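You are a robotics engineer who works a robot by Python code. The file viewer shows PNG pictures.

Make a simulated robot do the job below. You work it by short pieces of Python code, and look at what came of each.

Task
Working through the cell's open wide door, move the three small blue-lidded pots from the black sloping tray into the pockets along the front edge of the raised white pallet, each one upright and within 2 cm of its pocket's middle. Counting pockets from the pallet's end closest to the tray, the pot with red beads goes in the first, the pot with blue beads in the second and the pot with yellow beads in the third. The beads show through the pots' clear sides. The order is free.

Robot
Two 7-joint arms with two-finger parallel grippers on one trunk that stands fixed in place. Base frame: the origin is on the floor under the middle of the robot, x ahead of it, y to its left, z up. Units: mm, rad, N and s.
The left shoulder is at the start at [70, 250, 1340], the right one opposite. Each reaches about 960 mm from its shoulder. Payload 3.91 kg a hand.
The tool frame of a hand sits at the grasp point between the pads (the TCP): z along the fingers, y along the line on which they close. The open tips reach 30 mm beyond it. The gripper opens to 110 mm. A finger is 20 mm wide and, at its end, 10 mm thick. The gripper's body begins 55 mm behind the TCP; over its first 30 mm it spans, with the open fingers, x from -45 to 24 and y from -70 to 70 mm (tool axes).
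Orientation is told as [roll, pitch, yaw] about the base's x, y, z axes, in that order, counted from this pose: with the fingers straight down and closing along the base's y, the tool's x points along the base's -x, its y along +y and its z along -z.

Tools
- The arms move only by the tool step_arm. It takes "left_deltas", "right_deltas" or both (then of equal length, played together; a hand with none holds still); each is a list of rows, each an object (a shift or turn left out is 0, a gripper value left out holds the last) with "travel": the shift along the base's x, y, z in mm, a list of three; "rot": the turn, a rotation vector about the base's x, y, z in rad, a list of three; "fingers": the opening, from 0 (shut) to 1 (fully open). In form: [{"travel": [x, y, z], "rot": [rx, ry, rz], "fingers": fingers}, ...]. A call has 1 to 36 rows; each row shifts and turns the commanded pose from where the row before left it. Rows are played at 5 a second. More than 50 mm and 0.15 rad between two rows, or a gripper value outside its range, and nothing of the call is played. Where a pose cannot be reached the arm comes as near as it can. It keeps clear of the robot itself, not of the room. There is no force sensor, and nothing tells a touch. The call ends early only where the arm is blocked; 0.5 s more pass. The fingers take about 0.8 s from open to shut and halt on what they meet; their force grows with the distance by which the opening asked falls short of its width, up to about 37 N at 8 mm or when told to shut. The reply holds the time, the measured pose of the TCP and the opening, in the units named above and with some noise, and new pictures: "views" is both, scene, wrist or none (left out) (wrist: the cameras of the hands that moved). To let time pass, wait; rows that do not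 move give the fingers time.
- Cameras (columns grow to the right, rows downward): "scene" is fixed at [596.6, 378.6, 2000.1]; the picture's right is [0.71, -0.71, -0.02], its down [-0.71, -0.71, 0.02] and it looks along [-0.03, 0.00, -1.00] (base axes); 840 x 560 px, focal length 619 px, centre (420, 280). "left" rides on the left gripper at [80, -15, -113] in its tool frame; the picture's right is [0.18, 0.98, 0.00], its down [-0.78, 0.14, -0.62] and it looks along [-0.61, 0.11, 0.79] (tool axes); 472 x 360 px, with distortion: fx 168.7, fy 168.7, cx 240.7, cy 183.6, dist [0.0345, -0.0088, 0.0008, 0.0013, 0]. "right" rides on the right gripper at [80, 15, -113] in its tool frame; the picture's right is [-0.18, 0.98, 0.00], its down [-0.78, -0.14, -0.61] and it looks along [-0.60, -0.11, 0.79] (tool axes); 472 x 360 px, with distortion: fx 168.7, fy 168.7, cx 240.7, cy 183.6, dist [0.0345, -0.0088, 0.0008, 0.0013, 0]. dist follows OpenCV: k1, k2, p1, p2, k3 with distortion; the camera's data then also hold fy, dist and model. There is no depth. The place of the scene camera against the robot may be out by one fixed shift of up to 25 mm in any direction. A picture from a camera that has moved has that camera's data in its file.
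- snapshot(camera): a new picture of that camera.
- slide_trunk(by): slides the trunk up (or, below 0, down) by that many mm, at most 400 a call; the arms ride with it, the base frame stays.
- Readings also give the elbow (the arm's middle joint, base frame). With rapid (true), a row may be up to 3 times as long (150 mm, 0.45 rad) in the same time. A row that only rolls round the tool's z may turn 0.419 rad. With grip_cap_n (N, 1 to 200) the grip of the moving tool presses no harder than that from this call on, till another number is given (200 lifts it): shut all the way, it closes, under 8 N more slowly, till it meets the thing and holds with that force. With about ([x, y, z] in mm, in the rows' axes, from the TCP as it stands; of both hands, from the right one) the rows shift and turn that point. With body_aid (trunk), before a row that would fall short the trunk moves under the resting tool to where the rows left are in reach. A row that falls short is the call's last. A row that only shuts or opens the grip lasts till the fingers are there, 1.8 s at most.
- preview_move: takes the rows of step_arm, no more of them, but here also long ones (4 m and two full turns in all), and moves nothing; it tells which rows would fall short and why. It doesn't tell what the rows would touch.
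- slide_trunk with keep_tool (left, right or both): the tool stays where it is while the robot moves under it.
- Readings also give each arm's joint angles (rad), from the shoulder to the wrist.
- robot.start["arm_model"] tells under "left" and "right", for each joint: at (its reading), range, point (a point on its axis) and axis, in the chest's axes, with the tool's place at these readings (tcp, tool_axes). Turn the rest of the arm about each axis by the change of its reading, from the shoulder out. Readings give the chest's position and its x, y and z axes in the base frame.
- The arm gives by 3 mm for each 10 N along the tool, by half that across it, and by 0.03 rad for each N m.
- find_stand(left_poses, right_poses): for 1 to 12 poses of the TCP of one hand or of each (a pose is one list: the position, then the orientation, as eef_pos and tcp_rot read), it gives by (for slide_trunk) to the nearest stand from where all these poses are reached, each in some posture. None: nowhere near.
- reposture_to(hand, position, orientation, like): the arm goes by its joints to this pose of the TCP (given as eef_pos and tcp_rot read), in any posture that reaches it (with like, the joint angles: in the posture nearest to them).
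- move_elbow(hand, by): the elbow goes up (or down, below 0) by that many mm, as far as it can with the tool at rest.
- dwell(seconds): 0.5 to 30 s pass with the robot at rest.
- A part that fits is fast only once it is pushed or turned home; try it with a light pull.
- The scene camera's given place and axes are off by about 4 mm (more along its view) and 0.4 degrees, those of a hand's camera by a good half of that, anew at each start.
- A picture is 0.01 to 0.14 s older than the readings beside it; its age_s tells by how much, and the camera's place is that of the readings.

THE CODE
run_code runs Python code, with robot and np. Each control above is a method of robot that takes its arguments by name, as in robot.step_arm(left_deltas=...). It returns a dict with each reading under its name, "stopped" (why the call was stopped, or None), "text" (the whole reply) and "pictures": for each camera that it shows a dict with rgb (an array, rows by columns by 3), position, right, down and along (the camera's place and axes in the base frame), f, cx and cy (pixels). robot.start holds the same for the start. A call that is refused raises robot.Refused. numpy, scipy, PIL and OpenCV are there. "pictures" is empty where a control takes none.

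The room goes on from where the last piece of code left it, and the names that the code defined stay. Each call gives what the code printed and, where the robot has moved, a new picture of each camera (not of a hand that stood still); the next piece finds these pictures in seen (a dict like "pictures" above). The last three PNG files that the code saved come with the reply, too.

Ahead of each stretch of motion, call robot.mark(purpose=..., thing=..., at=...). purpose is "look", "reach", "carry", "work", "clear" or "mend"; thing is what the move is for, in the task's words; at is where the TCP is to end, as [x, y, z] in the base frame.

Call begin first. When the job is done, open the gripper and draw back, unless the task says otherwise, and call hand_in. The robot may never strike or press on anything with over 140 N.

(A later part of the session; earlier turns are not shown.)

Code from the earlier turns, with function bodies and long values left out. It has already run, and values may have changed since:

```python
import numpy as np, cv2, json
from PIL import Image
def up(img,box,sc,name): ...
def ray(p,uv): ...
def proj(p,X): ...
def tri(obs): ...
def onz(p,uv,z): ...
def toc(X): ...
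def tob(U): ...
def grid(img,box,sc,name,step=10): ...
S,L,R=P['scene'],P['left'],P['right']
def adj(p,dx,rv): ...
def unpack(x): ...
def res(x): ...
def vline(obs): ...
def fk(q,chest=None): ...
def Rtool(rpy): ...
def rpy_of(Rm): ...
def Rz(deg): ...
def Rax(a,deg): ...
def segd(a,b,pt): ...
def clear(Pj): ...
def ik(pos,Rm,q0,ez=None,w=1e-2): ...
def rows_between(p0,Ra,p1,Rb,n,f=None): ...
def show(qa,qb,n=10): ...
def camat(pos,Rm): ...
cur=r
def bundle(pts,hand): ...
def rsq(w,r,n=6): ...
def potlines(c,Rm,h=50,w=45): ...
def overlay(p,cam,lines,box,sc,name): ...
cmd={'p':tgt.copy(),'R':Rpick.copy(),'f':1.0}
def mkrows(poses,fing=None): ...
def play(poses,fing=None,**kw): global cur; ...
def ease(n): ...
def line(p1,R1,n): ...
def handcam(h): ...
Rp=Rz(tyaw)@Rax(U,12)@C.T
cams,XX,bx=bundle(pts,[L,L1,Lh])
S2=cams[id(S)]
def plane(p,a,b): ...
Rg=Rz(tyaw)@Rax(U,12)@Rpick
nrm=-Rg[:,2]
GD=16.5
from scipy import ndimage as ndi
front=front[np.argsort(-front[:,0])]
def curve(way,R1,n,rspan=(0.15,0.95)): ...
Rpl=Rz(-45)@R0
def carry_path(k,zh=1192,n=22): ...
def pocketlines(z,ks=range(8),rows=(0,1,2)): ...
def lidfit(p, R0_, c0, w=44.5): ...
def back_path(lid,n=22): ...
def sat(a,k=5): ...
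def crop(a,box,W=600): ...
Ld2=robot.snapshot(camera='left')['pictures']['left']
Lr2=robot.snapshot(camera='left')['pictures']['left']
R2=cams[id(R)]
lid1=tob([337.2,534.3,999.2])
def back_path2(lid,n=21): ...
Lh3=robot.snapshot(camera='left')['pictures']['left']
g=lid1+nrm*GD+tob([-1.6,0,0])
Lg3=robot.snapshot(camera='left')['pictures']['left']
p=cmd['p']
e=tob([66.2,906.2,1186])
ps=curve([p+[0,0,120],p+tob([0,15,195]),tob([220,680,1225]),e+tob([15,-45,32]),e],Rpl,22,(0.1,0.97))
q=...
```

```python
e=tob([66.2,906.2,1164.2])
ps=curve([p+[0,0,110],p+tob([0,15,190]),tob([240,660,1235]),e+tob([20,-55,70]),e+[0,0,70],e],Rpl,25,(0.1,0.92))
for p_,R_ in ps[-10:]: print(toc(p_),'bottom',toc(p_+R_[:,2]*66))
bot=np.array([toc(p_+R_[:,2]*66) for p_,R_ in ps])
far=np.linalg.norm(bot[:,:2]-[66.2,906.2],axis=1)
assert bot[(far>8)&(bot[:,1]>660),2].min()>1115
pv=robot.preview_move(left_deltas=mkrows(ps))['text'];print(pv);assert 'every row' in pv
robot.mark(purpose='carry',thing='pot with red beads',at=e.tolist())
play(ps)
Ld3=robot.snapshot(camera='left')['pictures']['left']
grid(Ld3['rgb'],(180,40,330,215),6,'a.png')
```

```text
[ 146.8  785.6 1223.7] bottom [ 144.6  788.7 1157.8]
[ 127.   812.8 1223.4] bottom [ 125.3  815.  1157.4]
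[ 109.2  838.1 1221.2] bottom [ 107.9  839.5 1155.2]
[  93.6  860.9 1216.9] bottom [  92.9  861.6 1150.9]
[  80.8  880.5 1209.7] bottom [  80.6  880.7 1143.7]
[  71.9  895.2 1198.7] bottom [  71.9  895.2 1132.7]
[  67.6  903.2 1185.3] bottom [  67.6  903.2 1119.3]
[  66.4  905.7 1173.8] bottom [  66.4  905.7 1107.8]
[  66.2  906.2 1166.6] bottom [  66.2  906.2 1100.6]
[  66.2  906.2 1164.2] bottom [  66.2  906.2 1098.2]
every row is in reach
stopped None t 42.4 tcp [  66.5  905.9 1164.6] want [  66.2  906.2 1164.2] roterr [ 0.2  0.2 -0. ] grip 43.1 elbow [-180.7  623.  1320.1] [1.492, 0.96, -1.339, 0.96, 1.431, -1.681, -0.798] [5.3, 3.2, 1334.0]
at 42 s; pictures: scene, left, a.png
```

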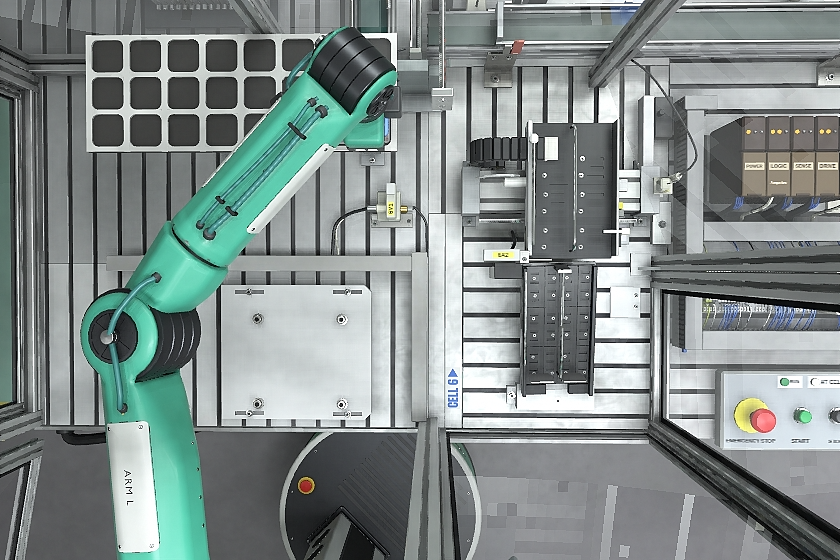

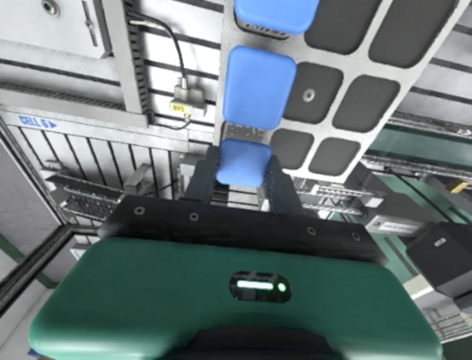

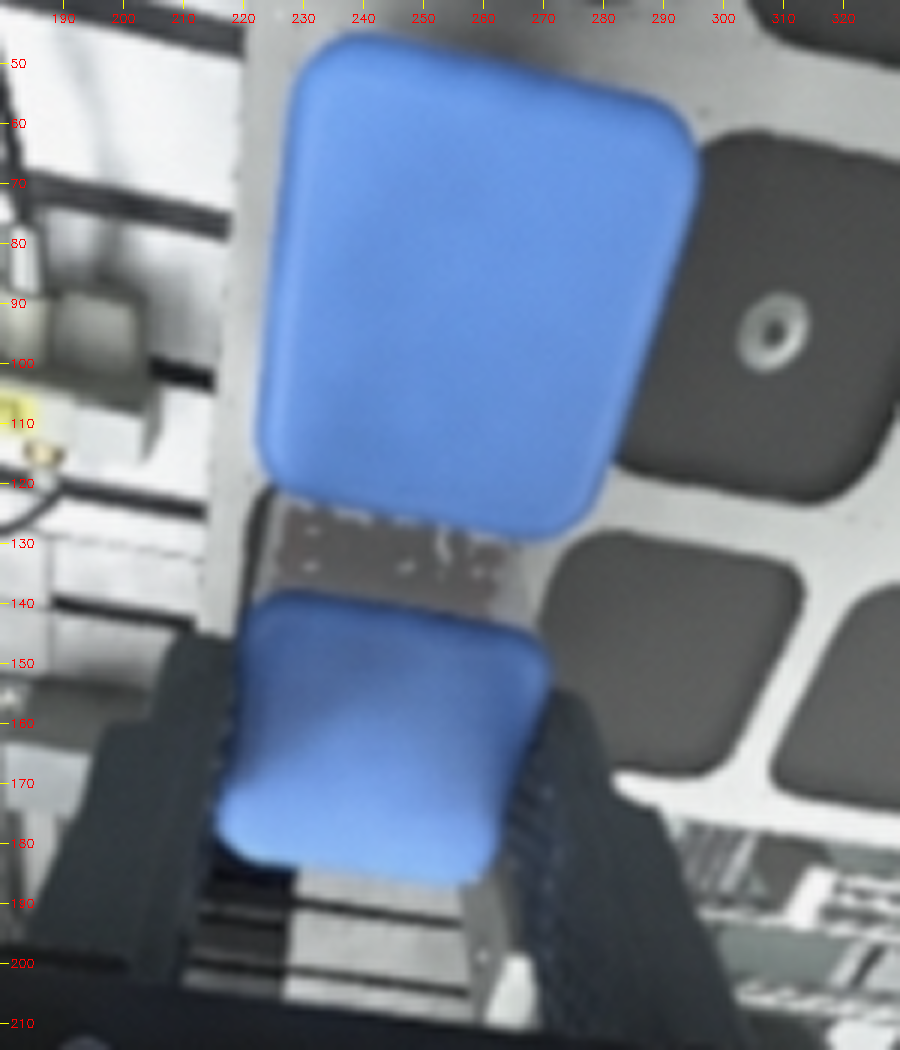

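```python
end=tob([0,700,1240])
ps=[(e,Rpl)]+curve([e+[0,0,75],e+tob([-10,-60,80]),end],Rpl,11)
fing=[.6]+[None]*3+list(np.linspace(.65,1,8))
pv=robot.preview_move(left_deltas=mkrows(ps,fing))['text'];print(pv);assert 'every row' in pv
for p_,R_ in ps[:6]: print(toc(p_))
robot.mark(purpose='clear',thing='pot with red beads',at=end.tolist())
play(ps,fing)
Sf=robot.snapshot(camera='scene')['pictures']['scene']
Bf=np.mean([robot.snapshot(camera='scene')['pictures']['scene']['rgb'] for i in range(5)],0)
im=Bf;mk=(im[...,2]-im[...,0])>55;mk[:95]=0;mk[150:]=0;mk[:,:260]=0;mk[:,400:]=0
lab,n=ndi.label(mk)
for i in range(1,n+1):
    yy,xx=np.nonzero(lab==i)
    if len(yy)>400:
        c=toc(onz(S2,(xx.mean(),yy.mean()),1146));d=np.linalg.norm(np.array([toc(onz(S2,p_[:2],1099))[:2] for p_ in front])-c[:2],axis=1)
        print('lid',c,'area',len(yy),'pocket',d.argmin()+1,'off by %.1f mm'%d.min())
Image.fromarray(np.vstack([cv2.resize(a[90:160,255:405],None,fx=8,fy=8,interpolation=cv2.INTER_CUBIC) for a in(Bf.astype(np.uint8),sat(Bf,4))])).save('a.png')
```

```text
every row is in reach
[  66.2  906.2 1164.2]
[  66.2  906.1 1169.5]
[  65.9  904.4 1184.7]
[  64.   895.5 1206.9]
[  58.2  872.3 1226.2]
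[  48.8  839.7 1236.1]
stopped None t 45.5 tcp [   0.4  699.3 1238.7] want [  -0.  700. 1240.] roterr [-0.2  0.2  0.2] grip 110.1 elbow [-336.6  569.2 1335.8] [1.477, 1.381, -1.213, 1.857, 1.63, -1.829, -0.302] [3.7, 2.4, 1339.2]
lid [  66.3  904.9 1146. ] area 1055 pocket 1 off by 0.6 mm
lid [ -46.   904.1 1146. ] area 1053 pocket 3 off by 0.8 mm
lid [   9.7  904.2 1146. ] area 1053 pocket 2 off by 0.6 mm
at 46 s; pictures: scene, left, a.png
```

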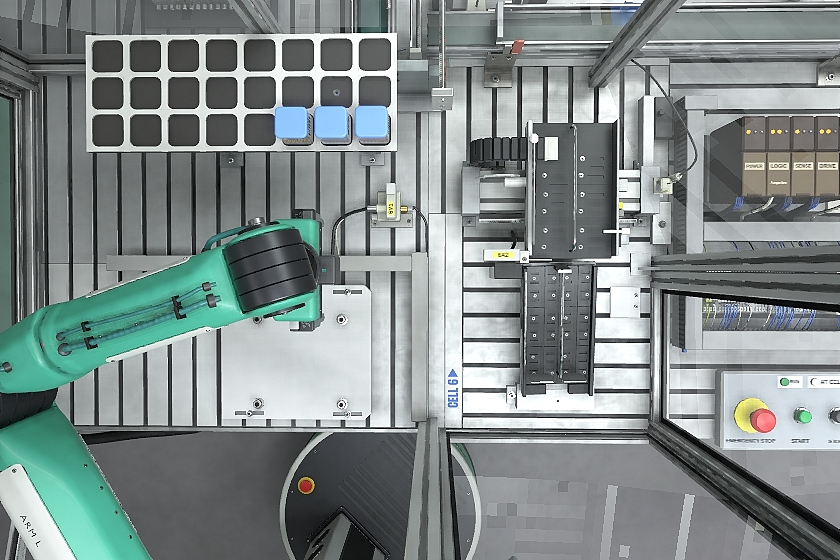

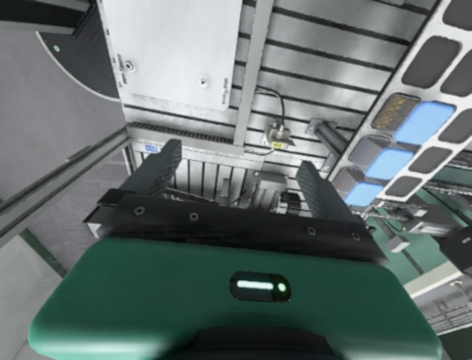

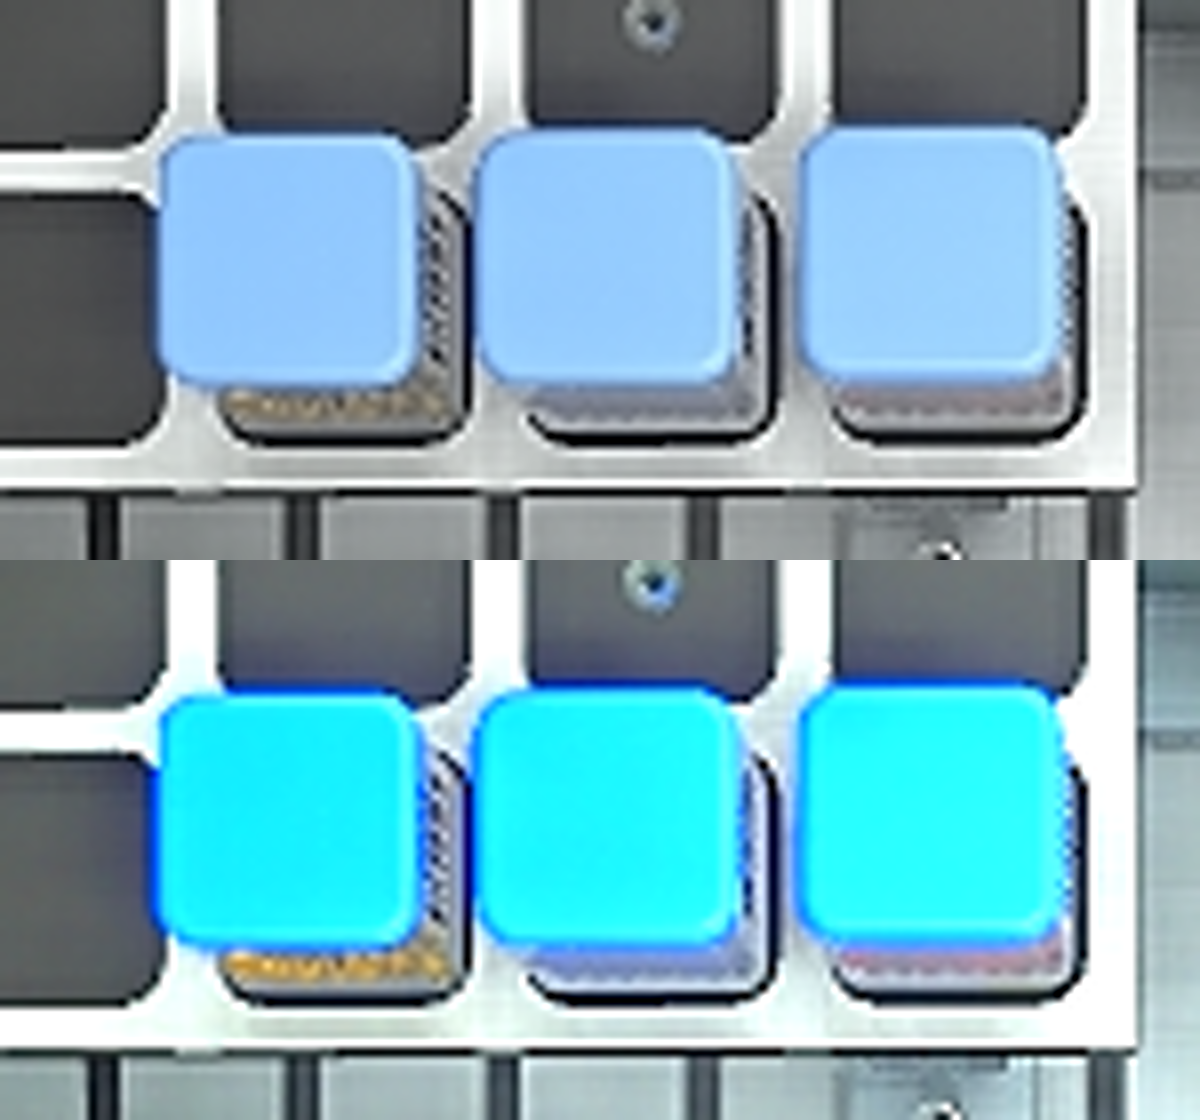

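Request:
hand_in()

```text
Handed in.
```

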